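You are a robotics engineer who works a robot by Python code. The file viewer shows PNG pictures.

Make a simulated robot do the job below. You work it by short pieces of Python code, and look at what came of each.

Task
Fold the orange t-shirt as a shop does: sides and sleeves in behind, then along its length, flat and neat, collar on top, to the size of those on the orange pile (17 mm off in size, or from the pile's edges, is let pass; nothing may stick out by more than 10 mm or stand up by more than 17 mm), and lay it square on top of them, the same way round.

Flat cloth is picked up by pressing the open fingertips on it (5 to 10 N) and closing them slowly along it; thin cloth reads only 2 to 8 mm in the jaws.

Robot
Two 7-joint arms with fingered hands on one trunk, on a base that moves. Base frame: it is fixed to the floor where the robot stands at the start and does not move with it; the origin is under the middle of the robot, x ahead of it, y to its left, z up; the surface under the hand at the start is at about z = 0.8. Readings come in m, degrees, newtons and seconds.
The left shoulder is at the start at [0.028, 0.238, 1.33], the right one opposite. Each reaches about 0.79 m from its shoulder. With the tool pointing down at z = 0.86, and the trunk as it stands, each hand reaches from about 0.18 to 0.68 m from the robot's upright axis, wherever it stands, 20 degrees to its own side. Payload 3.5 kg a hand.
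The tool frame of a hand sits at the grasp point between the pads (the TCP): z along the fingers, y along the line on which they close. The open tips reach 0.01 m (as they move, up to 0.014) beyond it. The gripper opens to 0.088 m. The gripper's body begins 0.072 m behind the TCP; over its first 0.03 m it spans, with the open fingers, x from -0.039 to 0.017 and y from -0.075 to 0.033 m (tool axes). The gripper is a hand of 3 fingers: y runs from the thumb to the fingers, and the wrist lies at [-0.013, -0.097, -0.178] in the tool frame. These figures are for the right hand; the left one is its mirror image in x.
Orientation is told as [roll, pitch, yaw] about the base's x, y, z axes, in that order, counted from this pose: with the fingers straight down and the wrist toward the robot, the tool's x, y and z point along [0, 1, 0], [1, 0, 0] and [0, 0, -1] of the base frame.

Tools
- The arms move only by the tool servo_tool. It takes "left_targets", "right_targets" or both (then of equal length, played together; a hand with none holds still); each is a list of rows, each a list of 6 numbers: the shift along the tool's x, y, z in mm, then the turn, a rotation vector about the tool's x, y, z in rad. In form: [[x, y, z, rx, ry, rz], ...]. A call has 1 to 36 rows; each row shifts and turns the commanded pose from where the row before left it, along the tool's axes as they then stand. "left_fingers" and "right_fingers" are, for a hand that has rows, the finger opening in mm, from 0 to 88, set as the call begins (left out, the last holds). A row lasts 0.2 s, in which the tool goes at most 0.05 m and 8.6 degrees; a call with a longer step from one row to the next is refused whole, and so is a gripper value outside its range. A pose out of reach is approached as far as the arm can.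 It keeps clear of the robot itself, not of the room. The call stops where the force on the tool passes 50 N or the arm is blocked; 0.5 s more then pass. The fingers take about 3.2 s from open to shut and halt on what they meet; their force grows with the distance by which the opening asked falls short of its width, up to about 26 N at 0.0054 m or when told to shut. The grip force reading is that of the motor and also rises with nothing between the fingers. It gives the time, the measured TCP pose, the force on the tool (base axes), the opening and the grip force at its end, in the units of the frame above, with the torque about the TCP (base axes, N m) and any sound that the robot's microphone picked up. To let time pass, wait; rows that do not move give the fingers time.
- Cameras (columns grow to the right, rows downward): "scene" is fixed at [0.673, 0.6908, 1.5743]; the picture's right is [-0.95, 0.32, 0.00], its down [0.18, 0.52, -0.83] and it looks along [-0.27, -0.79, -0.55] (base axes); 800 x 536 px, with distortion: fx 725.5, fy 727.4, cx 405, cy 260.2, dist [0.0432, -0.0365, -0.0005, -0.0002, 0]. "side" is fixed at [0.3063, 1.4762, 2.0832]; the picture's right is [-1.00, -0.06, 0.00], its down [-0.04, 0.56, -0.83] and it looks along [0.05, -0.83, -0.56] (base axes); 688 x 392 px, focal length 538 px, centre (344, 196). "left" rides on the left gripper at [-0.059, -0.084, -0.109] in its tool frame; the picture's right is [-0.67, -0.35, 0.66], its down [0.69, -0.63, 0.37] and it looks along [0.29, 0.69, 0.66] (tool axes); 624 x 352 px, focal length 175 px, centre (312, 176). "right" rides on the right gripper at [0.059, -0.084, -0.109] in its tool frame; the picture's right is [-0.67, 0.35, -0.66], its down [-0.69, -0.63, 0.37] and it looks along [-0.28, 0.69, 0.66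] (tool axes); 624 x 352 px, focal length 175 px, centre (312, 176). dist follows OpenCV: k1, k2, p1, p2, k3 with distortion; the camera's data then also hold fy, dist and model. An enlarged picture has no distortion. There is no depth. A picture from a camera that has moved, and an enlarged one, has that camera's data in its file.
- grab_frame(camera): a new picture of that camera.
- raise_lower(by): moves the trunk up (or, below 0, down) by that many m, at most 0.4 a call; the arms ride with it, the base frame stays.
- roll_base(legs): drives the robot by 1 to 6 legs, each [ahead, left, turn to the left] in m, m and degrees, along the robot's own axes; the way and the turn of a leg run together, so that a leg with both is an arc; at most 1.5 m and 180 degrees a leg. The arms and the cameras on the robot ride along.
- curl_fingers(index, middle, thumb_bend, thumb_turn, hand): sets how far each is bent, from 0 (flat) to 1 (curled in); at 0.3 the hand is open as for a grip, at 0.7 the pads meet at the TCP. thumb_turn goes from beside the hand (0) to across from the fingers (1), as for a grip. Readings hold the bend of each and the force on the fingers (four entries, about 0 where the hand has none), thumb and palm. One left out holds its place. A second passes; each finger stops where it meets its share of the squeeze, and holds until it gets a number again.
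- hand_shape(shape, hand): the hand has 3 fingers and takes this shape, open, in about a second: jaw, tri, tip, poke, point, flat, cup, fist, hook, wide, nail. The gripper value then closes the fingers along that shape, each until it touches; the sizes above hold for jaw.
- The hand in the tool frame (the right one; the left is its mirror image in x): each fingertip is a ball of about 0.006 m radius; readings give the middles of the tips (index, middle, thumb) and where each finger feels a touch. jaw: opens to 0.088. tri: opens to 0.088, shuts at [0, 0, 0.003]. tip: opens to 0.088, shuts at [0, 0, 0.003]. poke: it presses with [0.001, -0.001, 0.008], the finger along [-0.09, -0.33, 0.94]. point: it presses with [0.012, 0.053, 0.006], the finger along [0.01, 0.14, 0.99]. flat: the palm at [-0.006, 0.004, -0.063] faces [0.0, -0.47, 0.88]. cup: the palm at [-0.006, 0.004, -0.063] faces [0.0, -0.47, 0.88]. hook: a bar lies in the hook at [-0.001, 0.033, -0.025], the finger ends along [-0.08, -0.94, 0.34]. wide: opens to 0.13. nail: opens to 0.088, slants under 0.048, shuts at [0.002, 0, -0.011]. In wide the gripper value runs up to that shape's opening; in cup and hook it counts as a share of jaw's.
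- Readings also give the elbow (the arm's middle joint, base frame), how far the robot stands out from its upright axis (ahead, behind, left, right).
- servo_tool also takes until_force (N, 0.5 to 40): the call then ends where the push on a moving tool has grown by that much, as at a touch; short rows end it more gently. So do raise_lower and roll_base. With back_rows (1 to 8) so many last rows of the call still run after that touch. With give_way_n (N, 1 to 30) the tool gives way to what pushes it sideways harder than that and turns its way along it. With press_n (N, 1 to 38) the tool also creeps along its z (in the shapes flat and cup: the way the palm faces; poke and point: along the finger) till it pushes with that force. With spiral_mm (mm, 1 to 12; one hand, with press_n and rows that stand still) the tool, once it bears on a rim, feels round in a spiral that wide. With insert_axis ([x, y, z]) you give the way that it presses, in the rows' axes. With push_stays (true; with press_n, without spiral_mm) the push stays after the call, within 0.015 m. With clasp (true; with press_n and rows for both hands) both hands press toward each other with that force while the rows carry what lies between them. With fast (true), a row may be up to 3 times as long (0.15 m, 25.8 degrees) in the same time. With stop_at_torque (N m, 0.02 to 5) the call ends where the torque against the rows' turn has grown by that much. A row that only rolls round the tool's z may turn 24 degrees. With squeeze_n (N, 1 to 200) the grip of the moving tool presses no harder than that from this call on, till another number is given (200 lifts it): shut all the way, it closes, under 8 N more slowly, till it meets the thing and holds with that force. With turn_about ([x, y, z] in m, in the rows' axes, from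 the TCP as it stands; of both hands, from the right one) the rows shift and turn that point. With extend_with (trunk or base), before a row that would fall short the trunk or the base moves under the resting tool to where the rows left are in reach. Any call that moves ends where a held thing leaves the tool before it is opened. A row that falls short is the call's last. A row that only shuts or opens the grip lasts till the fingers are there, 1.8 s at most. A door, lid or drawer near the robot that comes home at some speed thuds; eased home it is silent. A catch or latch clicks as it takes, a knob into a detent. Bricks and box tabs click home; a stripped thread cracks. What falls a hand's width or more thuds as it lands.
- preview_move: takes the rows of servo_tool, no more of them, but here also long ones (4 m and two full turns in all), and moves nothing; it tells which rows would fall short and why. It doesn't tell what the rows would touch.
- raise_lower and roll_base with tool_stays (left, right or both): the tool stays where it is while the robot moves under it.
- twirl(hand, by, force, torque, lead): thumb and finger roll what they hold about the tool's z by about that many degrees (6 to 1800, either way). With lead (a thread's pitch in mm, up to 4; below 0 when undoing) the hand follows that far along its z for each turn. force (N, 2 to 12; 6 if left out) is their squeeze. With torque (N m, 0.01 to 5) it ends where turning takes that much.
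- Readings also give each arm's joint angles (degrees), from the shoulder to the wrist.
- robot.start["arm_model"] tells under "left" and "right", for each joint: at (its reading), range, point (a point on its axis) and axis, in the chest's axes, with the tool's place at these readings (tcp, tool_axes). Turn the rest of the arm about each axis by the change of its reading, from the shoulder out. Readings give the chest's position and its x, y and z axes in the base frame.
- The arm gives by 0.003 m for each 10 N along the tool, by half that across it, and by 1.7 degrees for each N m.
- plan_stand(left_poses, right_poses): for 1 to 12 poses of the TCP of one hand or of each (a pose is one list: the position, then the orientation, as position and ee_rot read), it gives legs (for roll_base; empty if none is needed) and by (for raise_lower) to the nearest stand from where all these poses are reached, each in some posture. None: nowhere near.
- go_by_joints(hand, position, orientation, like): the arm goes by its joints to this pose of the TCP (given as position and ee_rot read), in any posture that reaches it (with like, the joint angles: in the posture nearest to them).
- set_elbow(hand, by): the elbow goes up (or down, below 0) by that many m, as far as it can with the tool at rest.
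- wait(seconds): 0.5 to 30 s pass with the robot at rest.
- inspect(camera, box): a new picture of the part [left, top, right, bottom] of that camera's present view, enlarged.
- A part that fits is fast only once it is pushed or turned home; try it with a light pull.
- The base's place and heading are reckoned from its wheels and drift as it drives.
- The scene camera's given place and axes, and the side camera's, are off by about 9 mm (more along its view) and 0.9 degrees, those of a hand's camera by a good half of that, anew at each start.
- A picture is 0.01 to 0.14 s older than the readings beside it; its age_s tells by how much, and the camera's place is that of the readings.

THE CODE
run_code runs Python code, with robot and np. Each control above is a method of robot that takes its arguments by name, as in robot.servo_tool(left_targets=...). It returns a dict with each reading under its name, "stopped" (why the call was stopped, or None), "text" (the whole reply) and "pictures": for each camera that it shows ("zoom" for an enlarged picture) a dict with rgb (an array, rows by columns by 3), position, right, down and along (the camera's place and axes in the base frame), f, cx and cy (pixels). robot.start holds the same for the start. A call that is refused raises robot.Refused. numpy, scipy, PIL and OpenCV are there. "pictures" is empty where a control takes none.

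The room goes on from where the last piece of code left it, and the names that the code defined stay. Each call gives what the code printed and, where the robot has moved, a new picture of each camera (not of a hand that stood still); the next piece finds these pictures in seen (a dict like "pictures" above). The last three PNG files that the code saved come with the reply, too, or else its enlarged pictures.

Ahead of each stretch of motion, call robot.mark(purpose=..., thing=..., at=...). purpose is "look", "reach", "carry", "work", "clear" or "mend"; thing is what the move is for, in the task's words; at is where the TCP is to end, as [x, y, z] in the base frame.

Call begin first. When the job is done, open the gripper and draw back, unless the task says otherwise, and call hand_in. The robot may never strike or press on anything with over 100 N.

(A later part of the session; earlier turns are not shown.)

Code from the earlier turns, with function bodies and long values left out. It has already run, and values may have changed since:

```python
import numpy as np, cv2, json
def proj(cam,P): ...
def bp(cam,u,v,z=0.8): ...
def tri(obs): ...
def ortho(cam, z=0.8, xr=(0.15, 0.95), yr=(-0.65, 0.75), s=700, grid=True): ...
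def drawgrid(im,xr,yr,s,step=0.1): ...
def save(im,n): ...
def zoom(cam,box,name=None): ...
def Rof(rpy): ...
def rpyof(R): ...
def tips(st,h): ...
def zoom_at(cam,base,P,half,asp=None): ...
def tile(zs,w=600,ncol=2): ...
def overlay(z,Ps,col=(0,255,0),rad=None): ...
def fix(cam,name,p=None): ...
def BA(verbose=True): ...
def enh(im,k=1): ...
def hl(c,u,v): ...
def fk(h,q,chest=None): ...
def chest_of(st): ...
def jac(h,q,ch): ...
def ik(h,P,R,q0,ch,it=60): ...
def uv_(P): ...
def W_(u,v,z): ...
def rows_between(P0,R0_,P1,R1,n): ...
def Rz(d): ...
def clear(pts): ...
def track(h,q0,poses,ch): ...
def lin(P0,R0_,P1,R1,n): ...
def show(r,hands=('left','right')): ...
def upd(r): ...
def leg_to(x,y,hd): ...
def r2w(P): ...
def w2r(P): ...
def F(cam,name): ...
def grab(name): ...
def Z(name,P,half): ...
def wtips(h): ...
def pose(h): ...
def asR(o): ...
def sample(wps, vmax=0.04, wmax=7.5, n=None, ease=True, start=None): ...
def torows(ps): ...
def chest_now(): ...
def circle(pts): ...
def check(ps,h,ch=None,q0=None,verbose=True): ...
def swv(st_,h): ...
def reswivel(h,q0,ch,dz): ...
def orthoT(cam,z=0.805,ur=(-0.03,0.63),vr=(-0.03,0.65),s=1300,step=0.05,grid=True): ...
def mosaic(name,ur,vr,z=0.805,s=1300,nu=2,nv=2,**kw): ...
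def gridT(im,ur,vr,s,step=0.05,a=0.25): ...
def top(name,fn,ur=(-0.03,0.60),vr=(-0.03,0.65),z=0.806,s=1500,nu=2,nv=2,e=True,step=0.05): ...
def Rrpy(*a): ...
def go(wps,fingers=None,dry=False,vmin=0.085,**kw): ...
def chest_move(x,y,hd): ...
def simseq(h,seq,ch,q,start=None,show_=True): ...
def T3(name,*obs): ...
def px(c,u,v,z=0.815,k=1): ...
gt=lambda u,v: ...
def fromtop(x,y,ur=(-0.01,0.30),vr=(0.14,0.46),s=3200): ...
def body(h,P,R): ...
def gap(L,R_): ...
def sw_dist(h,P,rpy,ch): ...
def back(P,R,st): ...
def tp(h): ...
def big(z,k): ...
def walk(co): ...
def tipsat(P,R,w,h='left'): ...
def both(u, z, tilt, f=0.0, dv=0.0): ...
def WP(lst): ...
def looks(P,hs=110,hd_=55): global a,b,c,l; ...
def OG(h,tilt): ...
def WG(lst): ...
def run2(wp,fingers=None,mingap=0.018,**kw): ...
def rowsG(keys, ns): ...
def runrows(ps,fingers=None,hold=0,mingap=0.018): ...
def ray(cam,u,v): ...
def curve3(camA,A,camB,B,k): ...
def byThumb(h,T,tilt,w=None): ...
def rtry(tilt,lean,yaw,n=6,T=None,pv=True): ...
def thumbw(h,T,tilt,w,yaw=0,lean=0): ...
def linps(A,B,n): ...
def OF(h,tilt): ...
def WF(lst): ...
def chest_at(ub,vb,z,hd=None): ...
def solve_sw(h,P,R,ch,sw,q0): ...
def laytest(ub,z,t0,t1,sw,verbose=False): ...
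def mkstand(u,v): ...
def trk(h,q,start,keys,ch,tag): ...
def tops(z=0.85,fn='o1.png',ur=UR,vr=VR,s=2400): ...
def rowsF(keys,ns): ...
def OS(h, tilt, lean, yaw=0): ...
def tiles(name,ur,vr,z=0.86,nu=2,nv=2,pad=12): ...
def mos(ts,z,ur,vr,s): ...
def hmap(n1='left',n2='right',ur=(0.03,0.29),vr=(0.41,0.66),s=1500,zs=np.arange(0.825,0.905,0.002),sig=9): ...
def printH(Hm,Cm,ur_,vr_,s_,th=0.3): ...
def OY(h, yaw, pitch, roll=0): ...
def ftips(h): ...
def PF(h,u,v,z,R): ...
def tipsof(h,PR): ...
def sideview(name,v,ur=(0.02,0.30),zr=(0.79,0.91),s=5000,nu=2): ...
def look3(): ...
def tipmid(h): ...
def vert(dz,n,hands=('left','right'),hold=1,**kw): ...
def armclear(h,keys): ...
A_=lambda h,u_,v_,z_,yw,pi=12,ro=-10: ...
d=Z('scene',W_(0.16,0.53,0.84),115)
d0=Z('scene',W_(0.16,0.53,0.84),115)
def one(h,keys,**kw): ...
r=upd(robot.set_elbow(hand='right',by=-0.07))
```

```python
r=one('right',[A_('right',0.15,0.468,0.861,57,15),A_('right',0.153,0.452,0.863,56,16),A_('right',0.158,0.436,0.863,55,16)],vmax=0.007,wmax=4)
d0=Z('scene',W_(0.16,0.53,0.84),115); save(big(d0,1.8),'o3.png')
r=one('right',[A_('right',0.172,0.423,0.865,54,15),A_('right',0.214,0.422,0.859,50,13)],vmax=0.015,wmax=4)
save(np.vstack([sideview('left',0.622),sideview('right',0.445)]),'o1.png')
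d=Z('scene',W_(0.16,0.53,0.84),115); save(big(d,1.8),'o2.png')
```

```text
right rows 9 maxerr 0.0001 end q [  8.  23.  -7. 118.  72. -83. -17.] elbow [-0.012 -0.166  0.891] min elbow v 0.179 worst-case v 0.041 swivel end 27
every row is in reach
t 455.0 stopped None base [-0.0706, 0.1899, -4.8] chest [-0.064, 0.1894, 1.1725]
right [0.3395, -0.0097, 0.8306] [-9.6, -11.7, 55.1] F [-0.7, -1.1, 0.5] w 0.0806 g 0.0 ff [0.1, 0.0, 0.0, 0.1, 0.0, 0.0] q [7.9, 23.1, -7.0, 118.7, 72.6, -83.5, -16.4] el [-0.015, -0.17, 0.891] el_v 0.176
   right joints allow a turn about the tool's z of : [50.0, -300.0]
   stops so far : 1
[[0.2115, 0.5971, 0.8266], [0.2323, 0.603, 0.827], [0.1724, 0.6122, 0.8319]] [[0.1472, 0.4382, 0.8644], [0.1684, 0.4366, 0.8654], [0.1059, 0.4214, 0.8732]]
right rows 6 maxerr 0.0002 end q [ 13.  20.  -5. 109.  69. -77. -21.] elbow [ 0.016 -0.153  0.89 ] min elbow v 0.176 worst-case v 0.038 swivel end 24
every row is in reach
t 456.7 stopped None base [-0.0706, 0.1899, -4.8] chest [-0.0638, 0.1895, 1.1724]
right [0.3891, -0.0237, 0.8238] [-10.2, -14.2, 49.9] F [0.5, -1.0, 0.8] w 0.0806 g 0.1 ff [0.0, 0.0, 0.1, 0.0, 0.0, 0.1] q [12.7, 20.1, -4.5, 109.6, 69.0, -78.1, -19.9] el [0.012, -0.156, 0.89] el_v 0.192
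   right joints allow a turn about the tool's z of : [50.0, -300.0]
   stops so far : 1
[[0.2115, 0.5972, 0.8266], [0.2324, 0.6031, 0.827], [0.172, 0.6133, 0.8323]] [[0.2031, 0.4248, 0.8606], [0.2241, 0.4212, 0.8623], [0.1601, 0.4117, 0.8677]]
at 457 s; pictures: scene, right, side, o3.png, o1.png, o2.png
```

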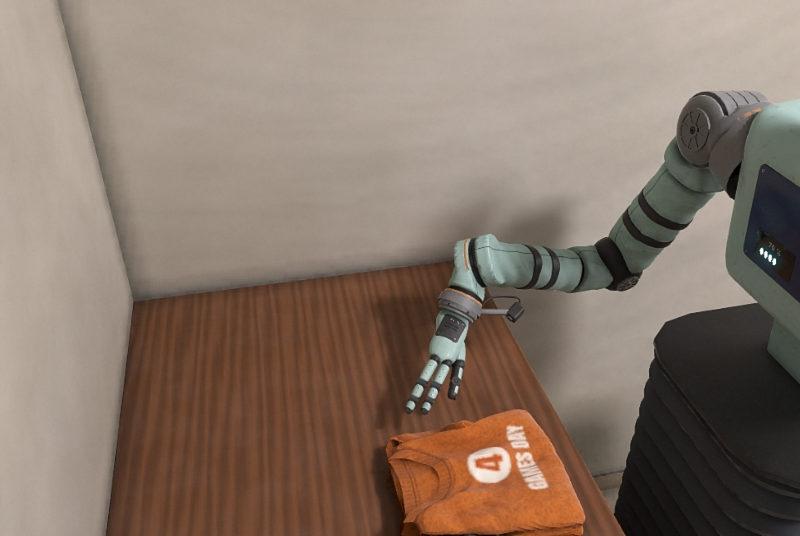

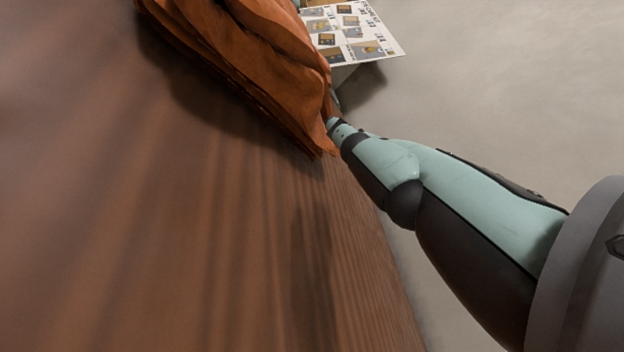

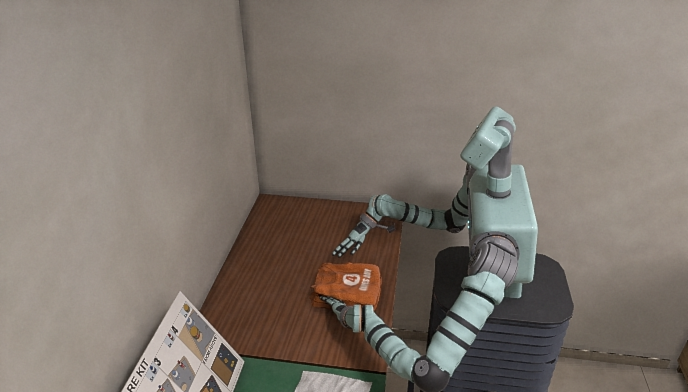

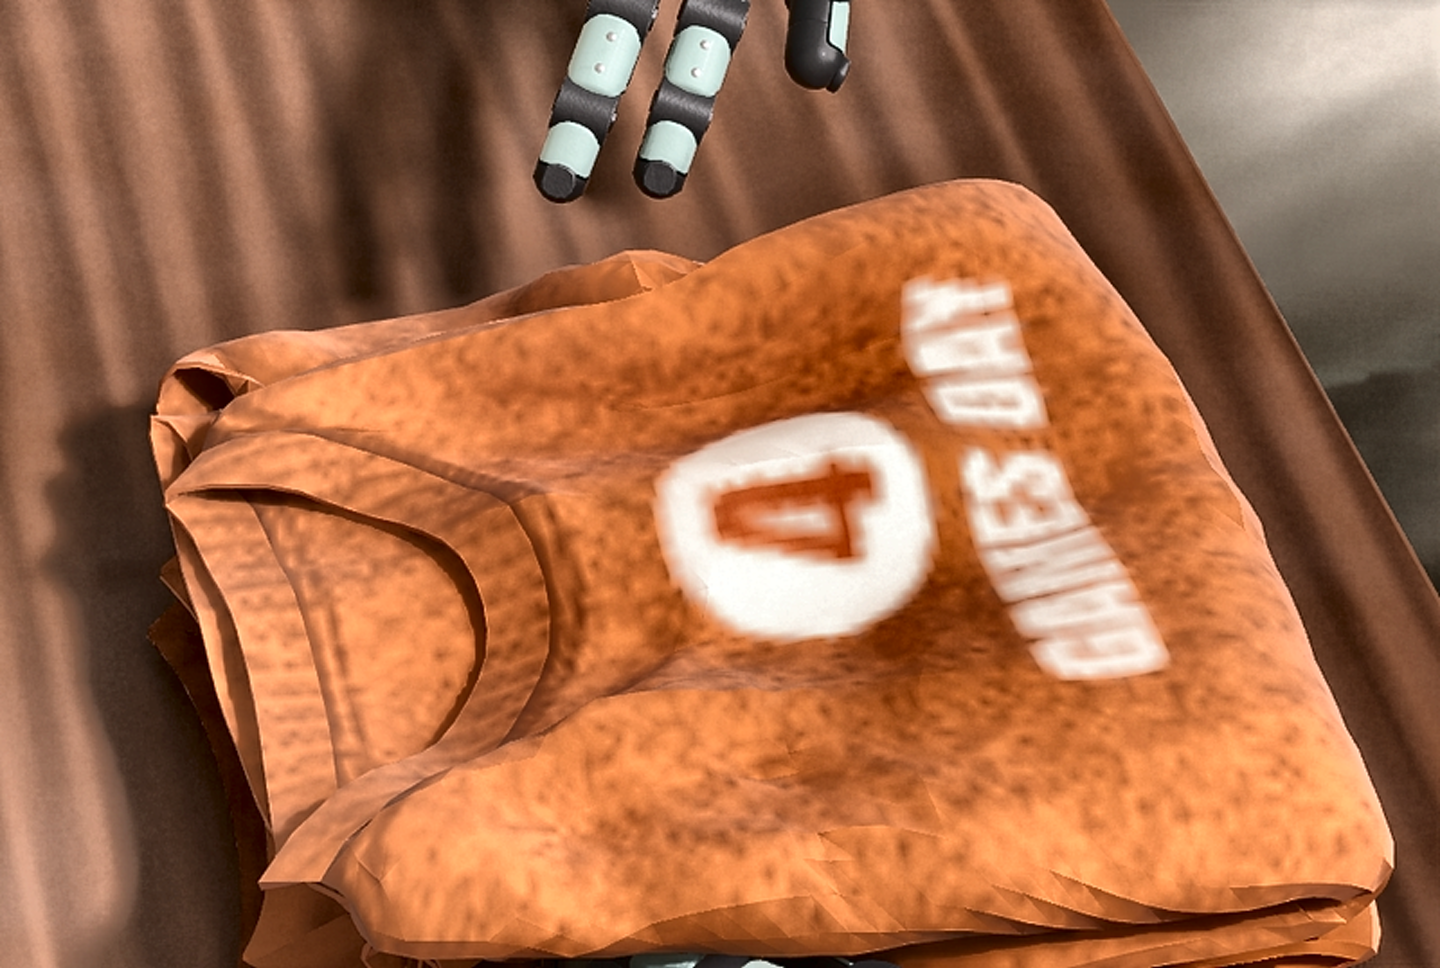

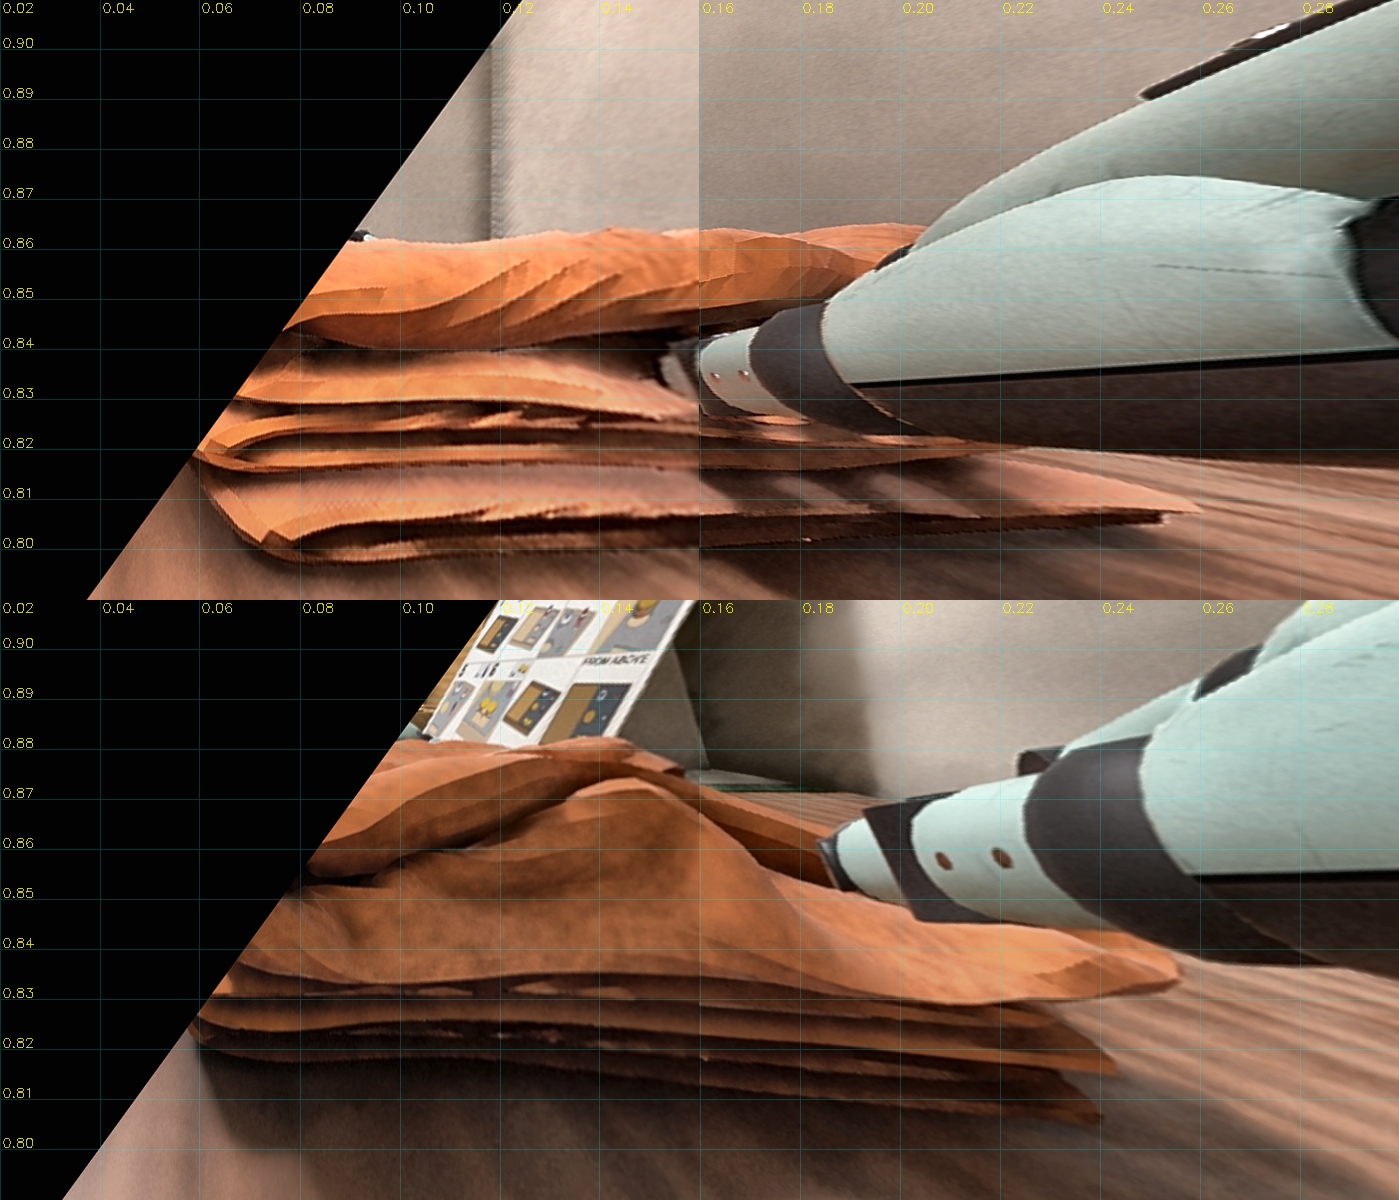

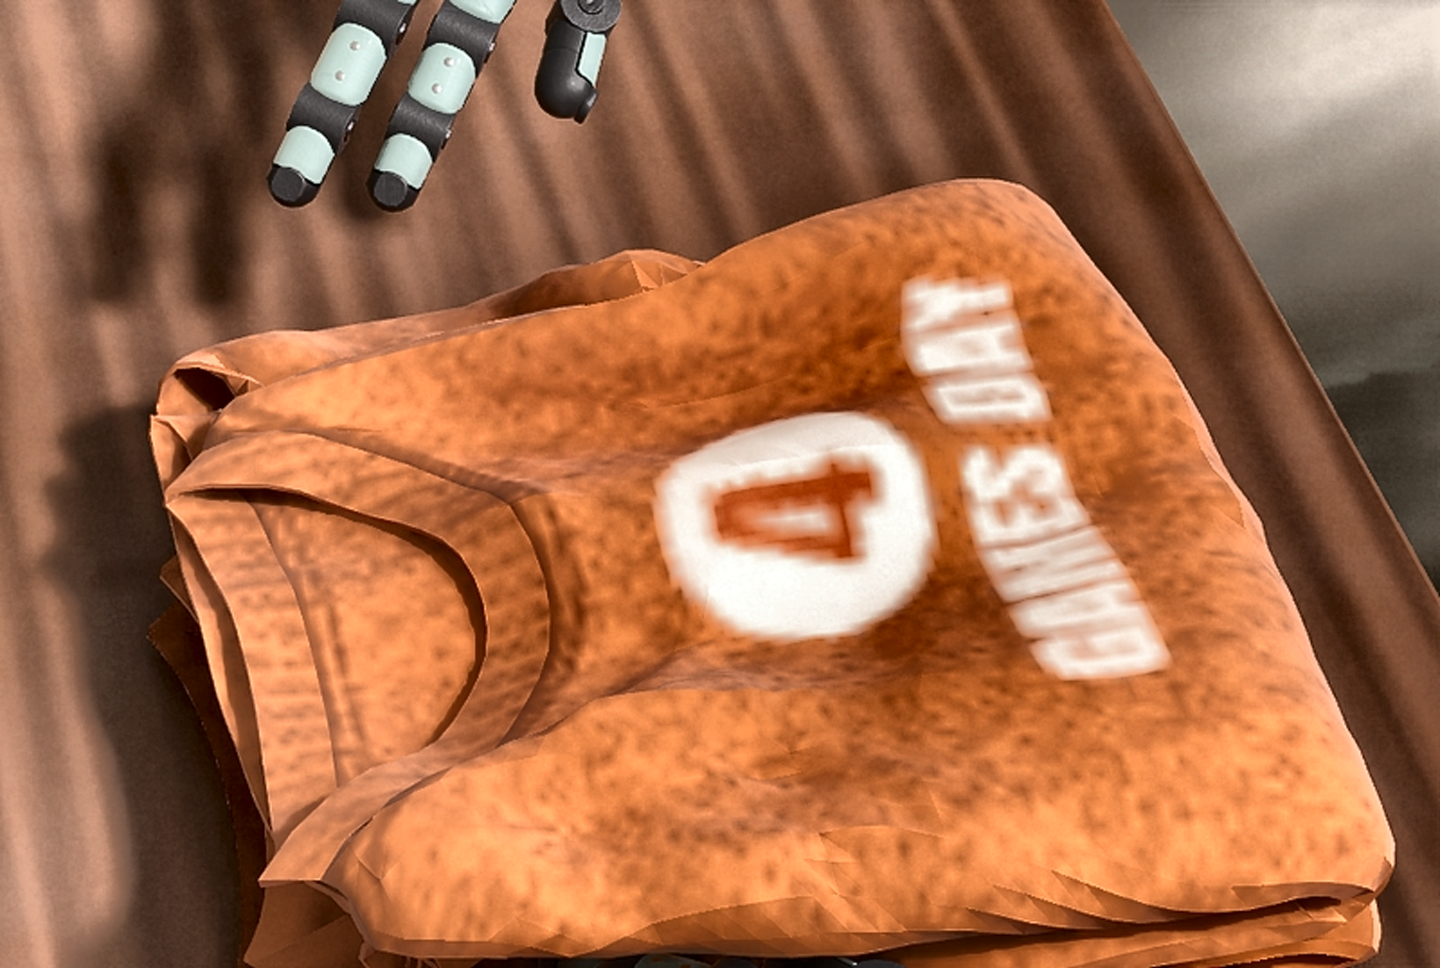

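```python
r=one('right',[A_('right',0.215,0.434,0.841,50),A_('right',0.215,0.450,0.835,52),A_('right',0.215,0.474,0.834,55)],vmax=0.006,wmax=4)
d0=Z('scene',W_(0.16,0.53,0.84),115); save(big(d0,1.8),'o3.png')
r=vert(-0.011,3,hands=('right',),hold=5,until_force=10)
save(np.vstack([sideview('left',0.622),sideview('right',0.445)]),'o1.png')
d=Z('side',W_(0.16,0.54,0.84),52); save(big(d,2),'o2.png')
```

```text
right rows 13 maxerr 0.0001 end q [ 15.  15.  -9. 102.  67. -73. -28.] elbow [ 0.03  -0.127  0.885] min elbow v 0.196 worst-case v 0.053 swivel end 20
every row is in reach
t 460.1 stopped None base [-0.0706, 0.1899, -4.8] chest [-0.0638, 0.1895, 1.1724]
right [0.4017, 0.025, 0.7967] [-10.1, -16.1, 54.5] F [-1.4, 0.6, 0.7] w 0.0 g 0.0 ff [0.0, 0.1, 0.0, 0.0, 0.0, 0.0] q [14.9, 15.9, -9.5, 102.5, 67.0, -71.8, -27.6] el [0.026, -0.133, 0.885] el_v 0.216
   right joints allow a turn about the tool's z of : [40.0, -300.0]
   stops so far : 1
[[0.2112, 0.5972, 0.8266], [0.2321, 0.6031, 0.827], [0.1717, 0.6134, 0.8323]] [[0.2056, 0.477, 0.8352], [0.2265, 0.4736, 0.8379], [0.1635, 0.4588, 0.8419]]
t 463.2 stopped None base [-0.0706, 0.1899, -4.8] chest [-0.064, 0.1895, 1.1719]
left [0.4221, 0.2808, 0.7865] [10.4, -16.2, -57.9] F [0.9, 0.3, 3.9] w 0.0 g 0.0 ff [0.0, 0.0, 0.0, 0.1, 0.1, 0.0] q [31.3, 49.7, -50.0, 104.9, 44.0, -33.9, 14.7] el [0.155, 0.613, 0.988] el_v 0.97
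right [0.4011, 0.0252, 0.7862] [-10.0, -16.3, 54.5] F [-1.4, 0.0, 2.5] w 0.0806 g 0.0 ff [0.1, 0.0, 0.0, 0.1, 0.0, 0.1] q [14.3, 14.8, -9.0, 101.0, 66.8, -70.7, -30.2] el [0.022, -0.127, 0.882] el_v 0.222
   left_mean force : [1.0, 0.23, 3.47]
   right_mean force : [-1.47, -0.05, 2.67]
   right joints allow a turn about the tool's z of : [40.0, -300.0]
   stops so far : 1
[[0.2113, 0.5982, 0.8249], [0.232, 0.603, 0.8274], [0.1727, 0.6124, 0.8332]] [[0.2038, 0.4768, 0.8307], [0.2256, 0.4736, 0.8287], [0.1628, 0.4588, 0.8316]]
at 465 s; pictures: scene, right, left, side, o3.png, o1.png, o2.png
```

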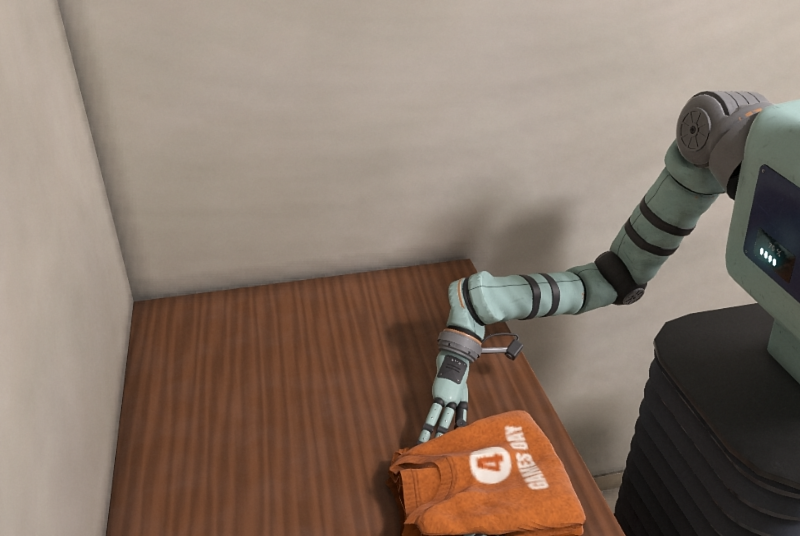

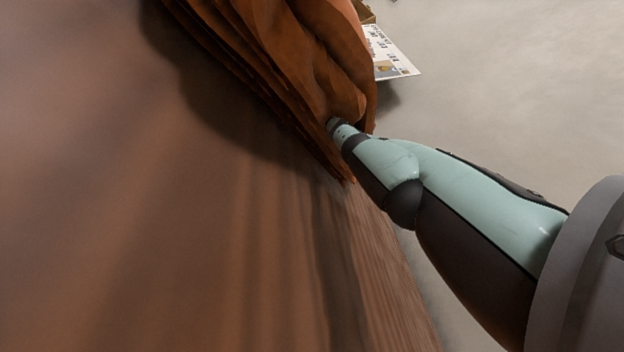

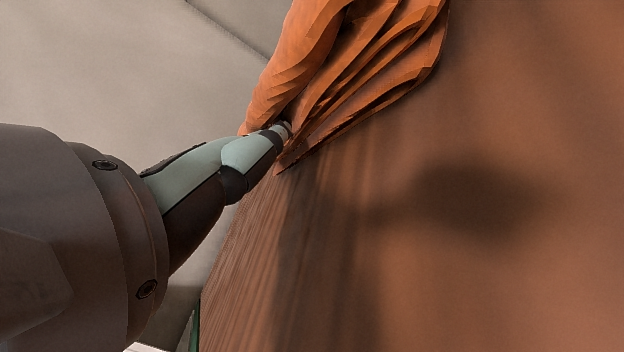

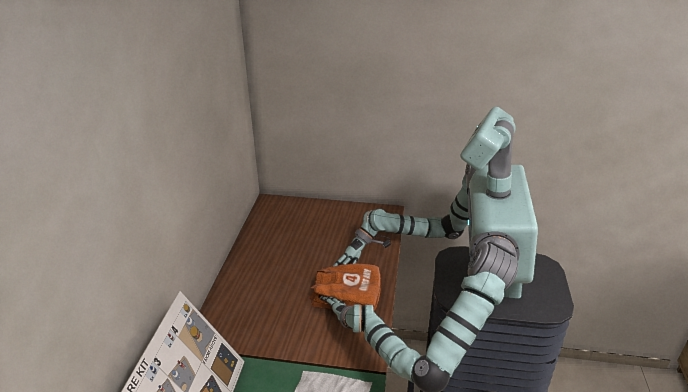

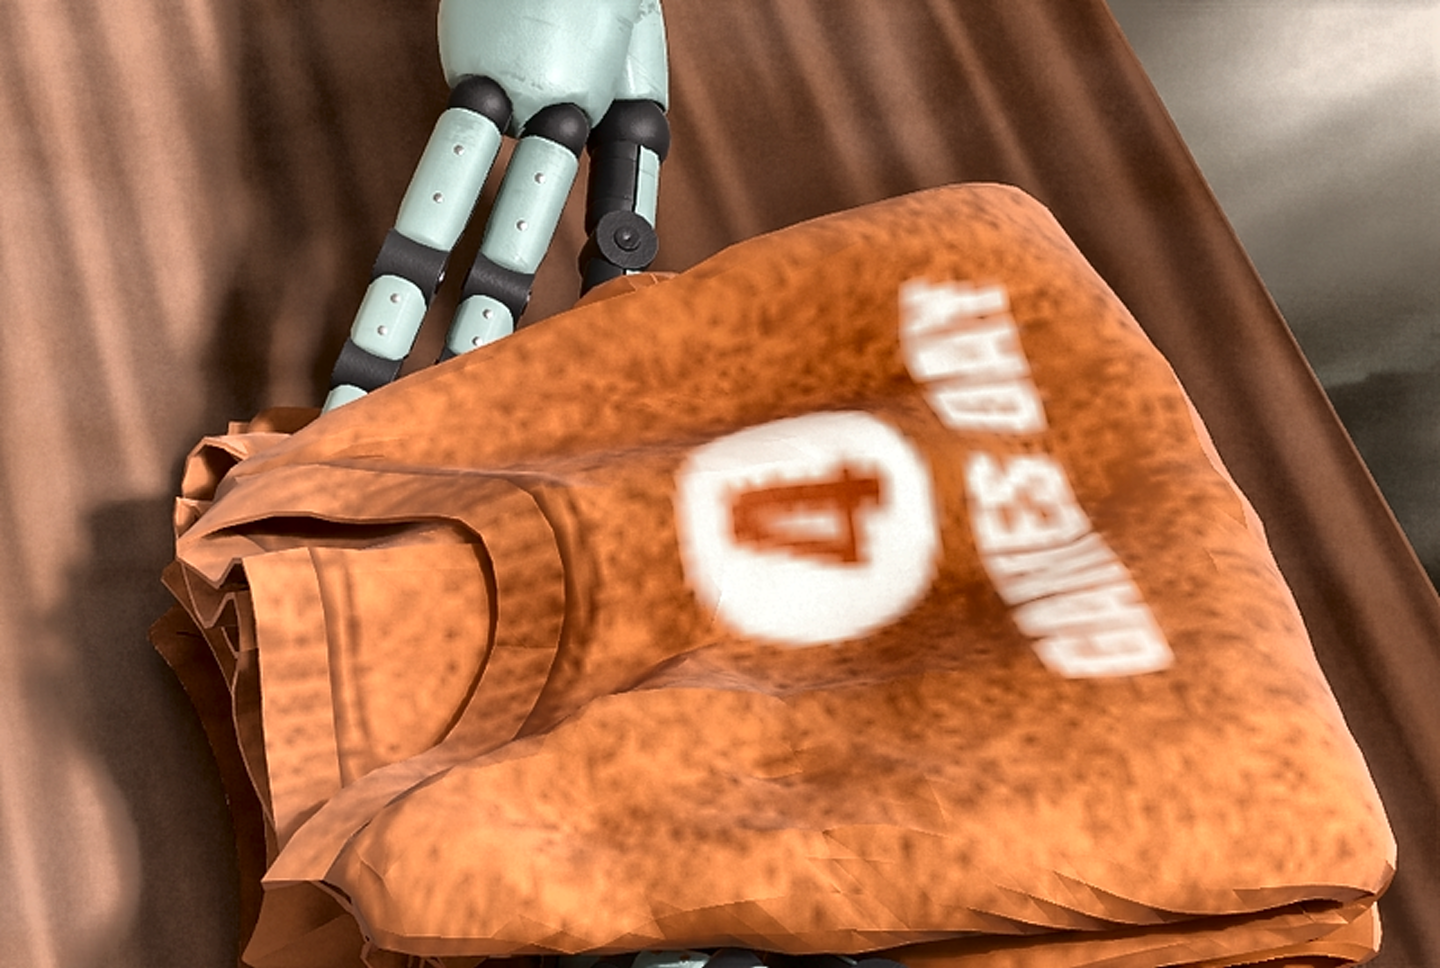

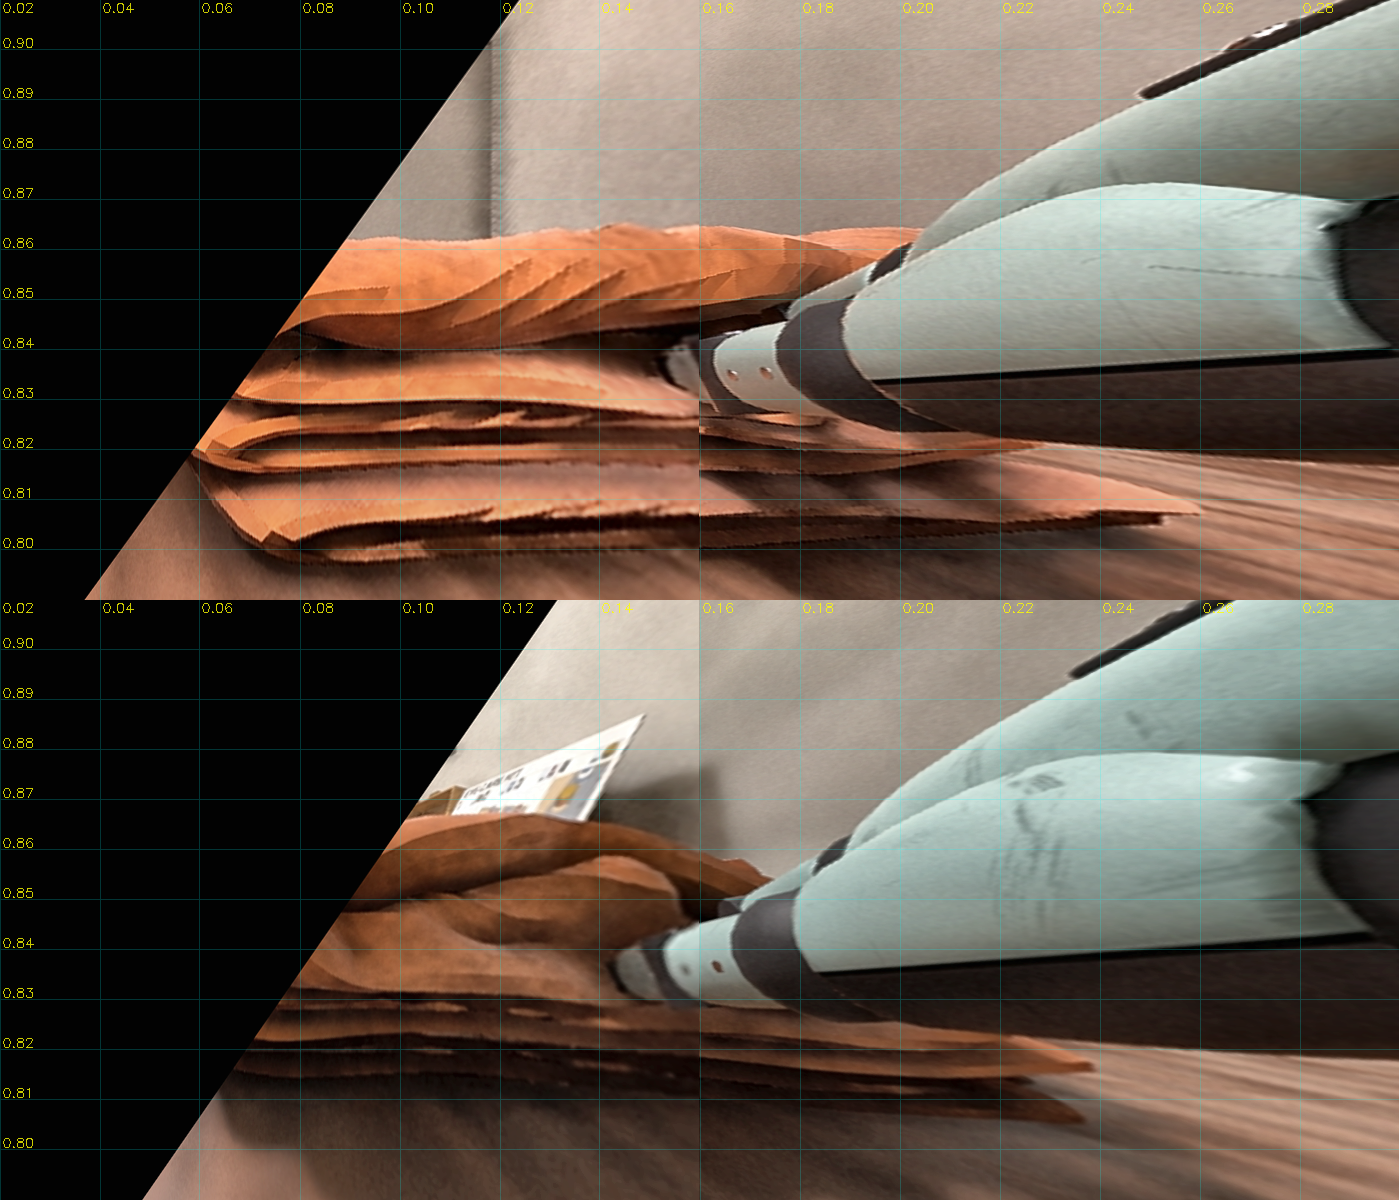

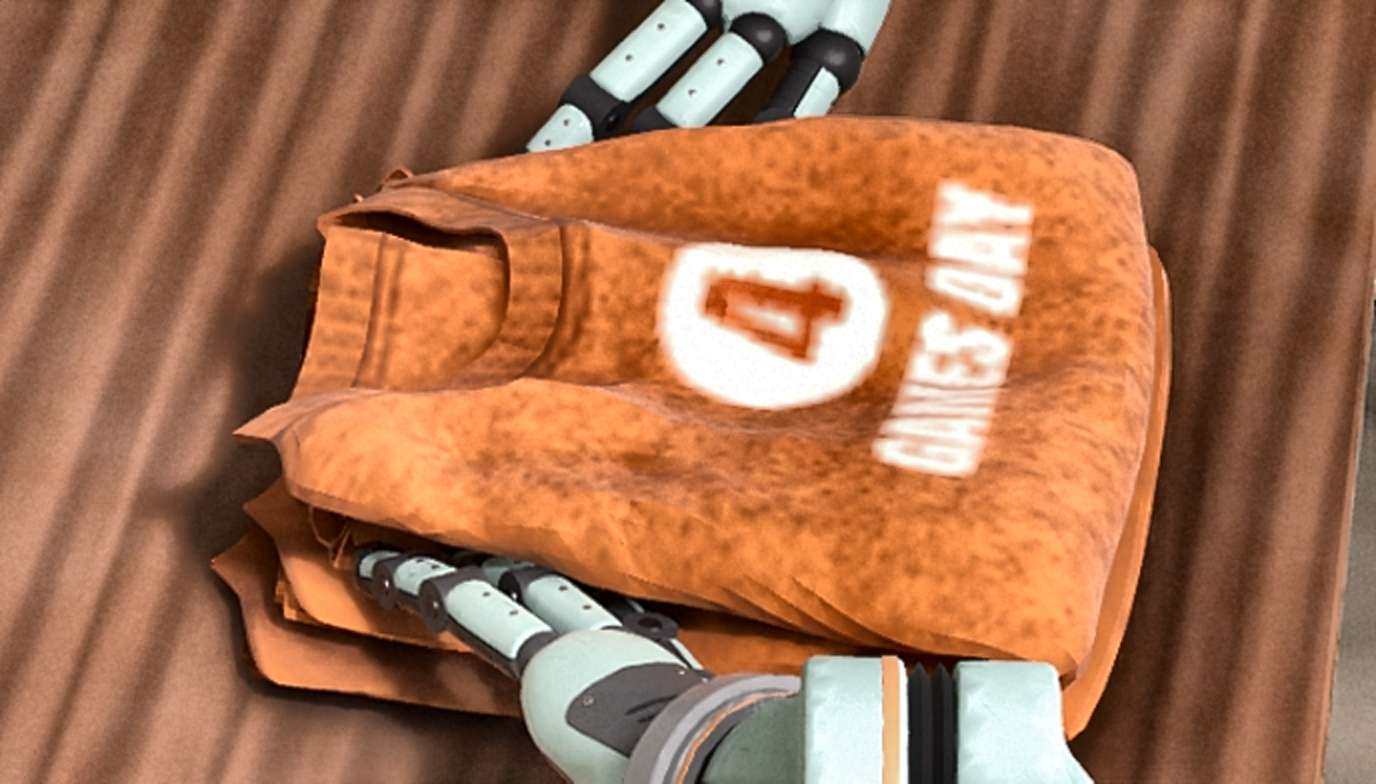

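```python
wp={'left':[A_('left',0.222,0.600,0.842,48),A_('left',0.222,0.602,0.857,48,15),A_('left',0.221,0.618,0.861,48,16),A_('left',0.219,0.640,0.863,48,16)],
    'right':[A_('right',0.215,0.474,0.841,55),A_('right',0.215,0.471,0.854,55,15),A_('right',0.215,0.454,0.858,54,16),A_('right',0.215,0.432,0.860,53,16)]}
r=run2(wp,vmax=0.007,wmax=4)
print(tp('left'),tp('right'))
look3()
```

```text
right rows 13 maxerr 0.0002 end q [ 16.  21.  -6. 108.  71. -82. -18.] elbow [ 0.034 -0.158  0.895] min elbow v 0.192 worst-case v 0.058 swivel end 25
left rows 13 maxerr 0.0001 end q [ 36.  60. -50. 111.  57. -39.  15.] elbow [0.166 0.647 1.038] min elbow v 0.972 worst-case v 0.544 swivel end -80
gap 0.19 every row is in reach
t 467.7 stopped None base [-0.0706, 0.1899, -4.8] chest [-0.0632, 0.1894, 1.1721]
left [0.4212, 0.3225, 0.8274] [9.9, -11.0, -57.8] F [0.7, -4.3, 0.9] w 0.0806 g 0.1 ff [0.0, 0.1, 0.0, 0.0, 0.0, 0.0] q [35.6, 60.3, -50.1, 111.6, 56.5, -40.1, 15.6] el [0.163, 0.645, 1.038] el_v 1.003
right [0.3945, -0.0173, 0.8272] [-10.2, -11.0, 53.0] F [0.1, 0.0, -0.9] w 0.0 g 0.1 ff [0.1, 0.0, 0.0, 0.0, 0.0, 0.0] q [16.2, 21.3, -6.4, 108.3, 70.7, -82.6, -17.8] el [0.031, -0.161, 0.895] el_v 0.189
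   left joints allow a turn about the tool's z of : [300.0, -110.0]
   right joints allow a turn about the tool's z of : [60.0, -240.0]
   stops so far : 1
[[0.209, 0.6367, 0.8615], [0.2297, 0.6419, 0.8608], [0.1642, 0.6482, 0.8687]] [[0.206, 0.4353, 0.8607], [0.2256, 0.4306, 0.857], [0.1637, 0.4198, 0.8677]]
at 468 s; pictures: scene, right, left, side, o1.png, o2.png, o3.png
```

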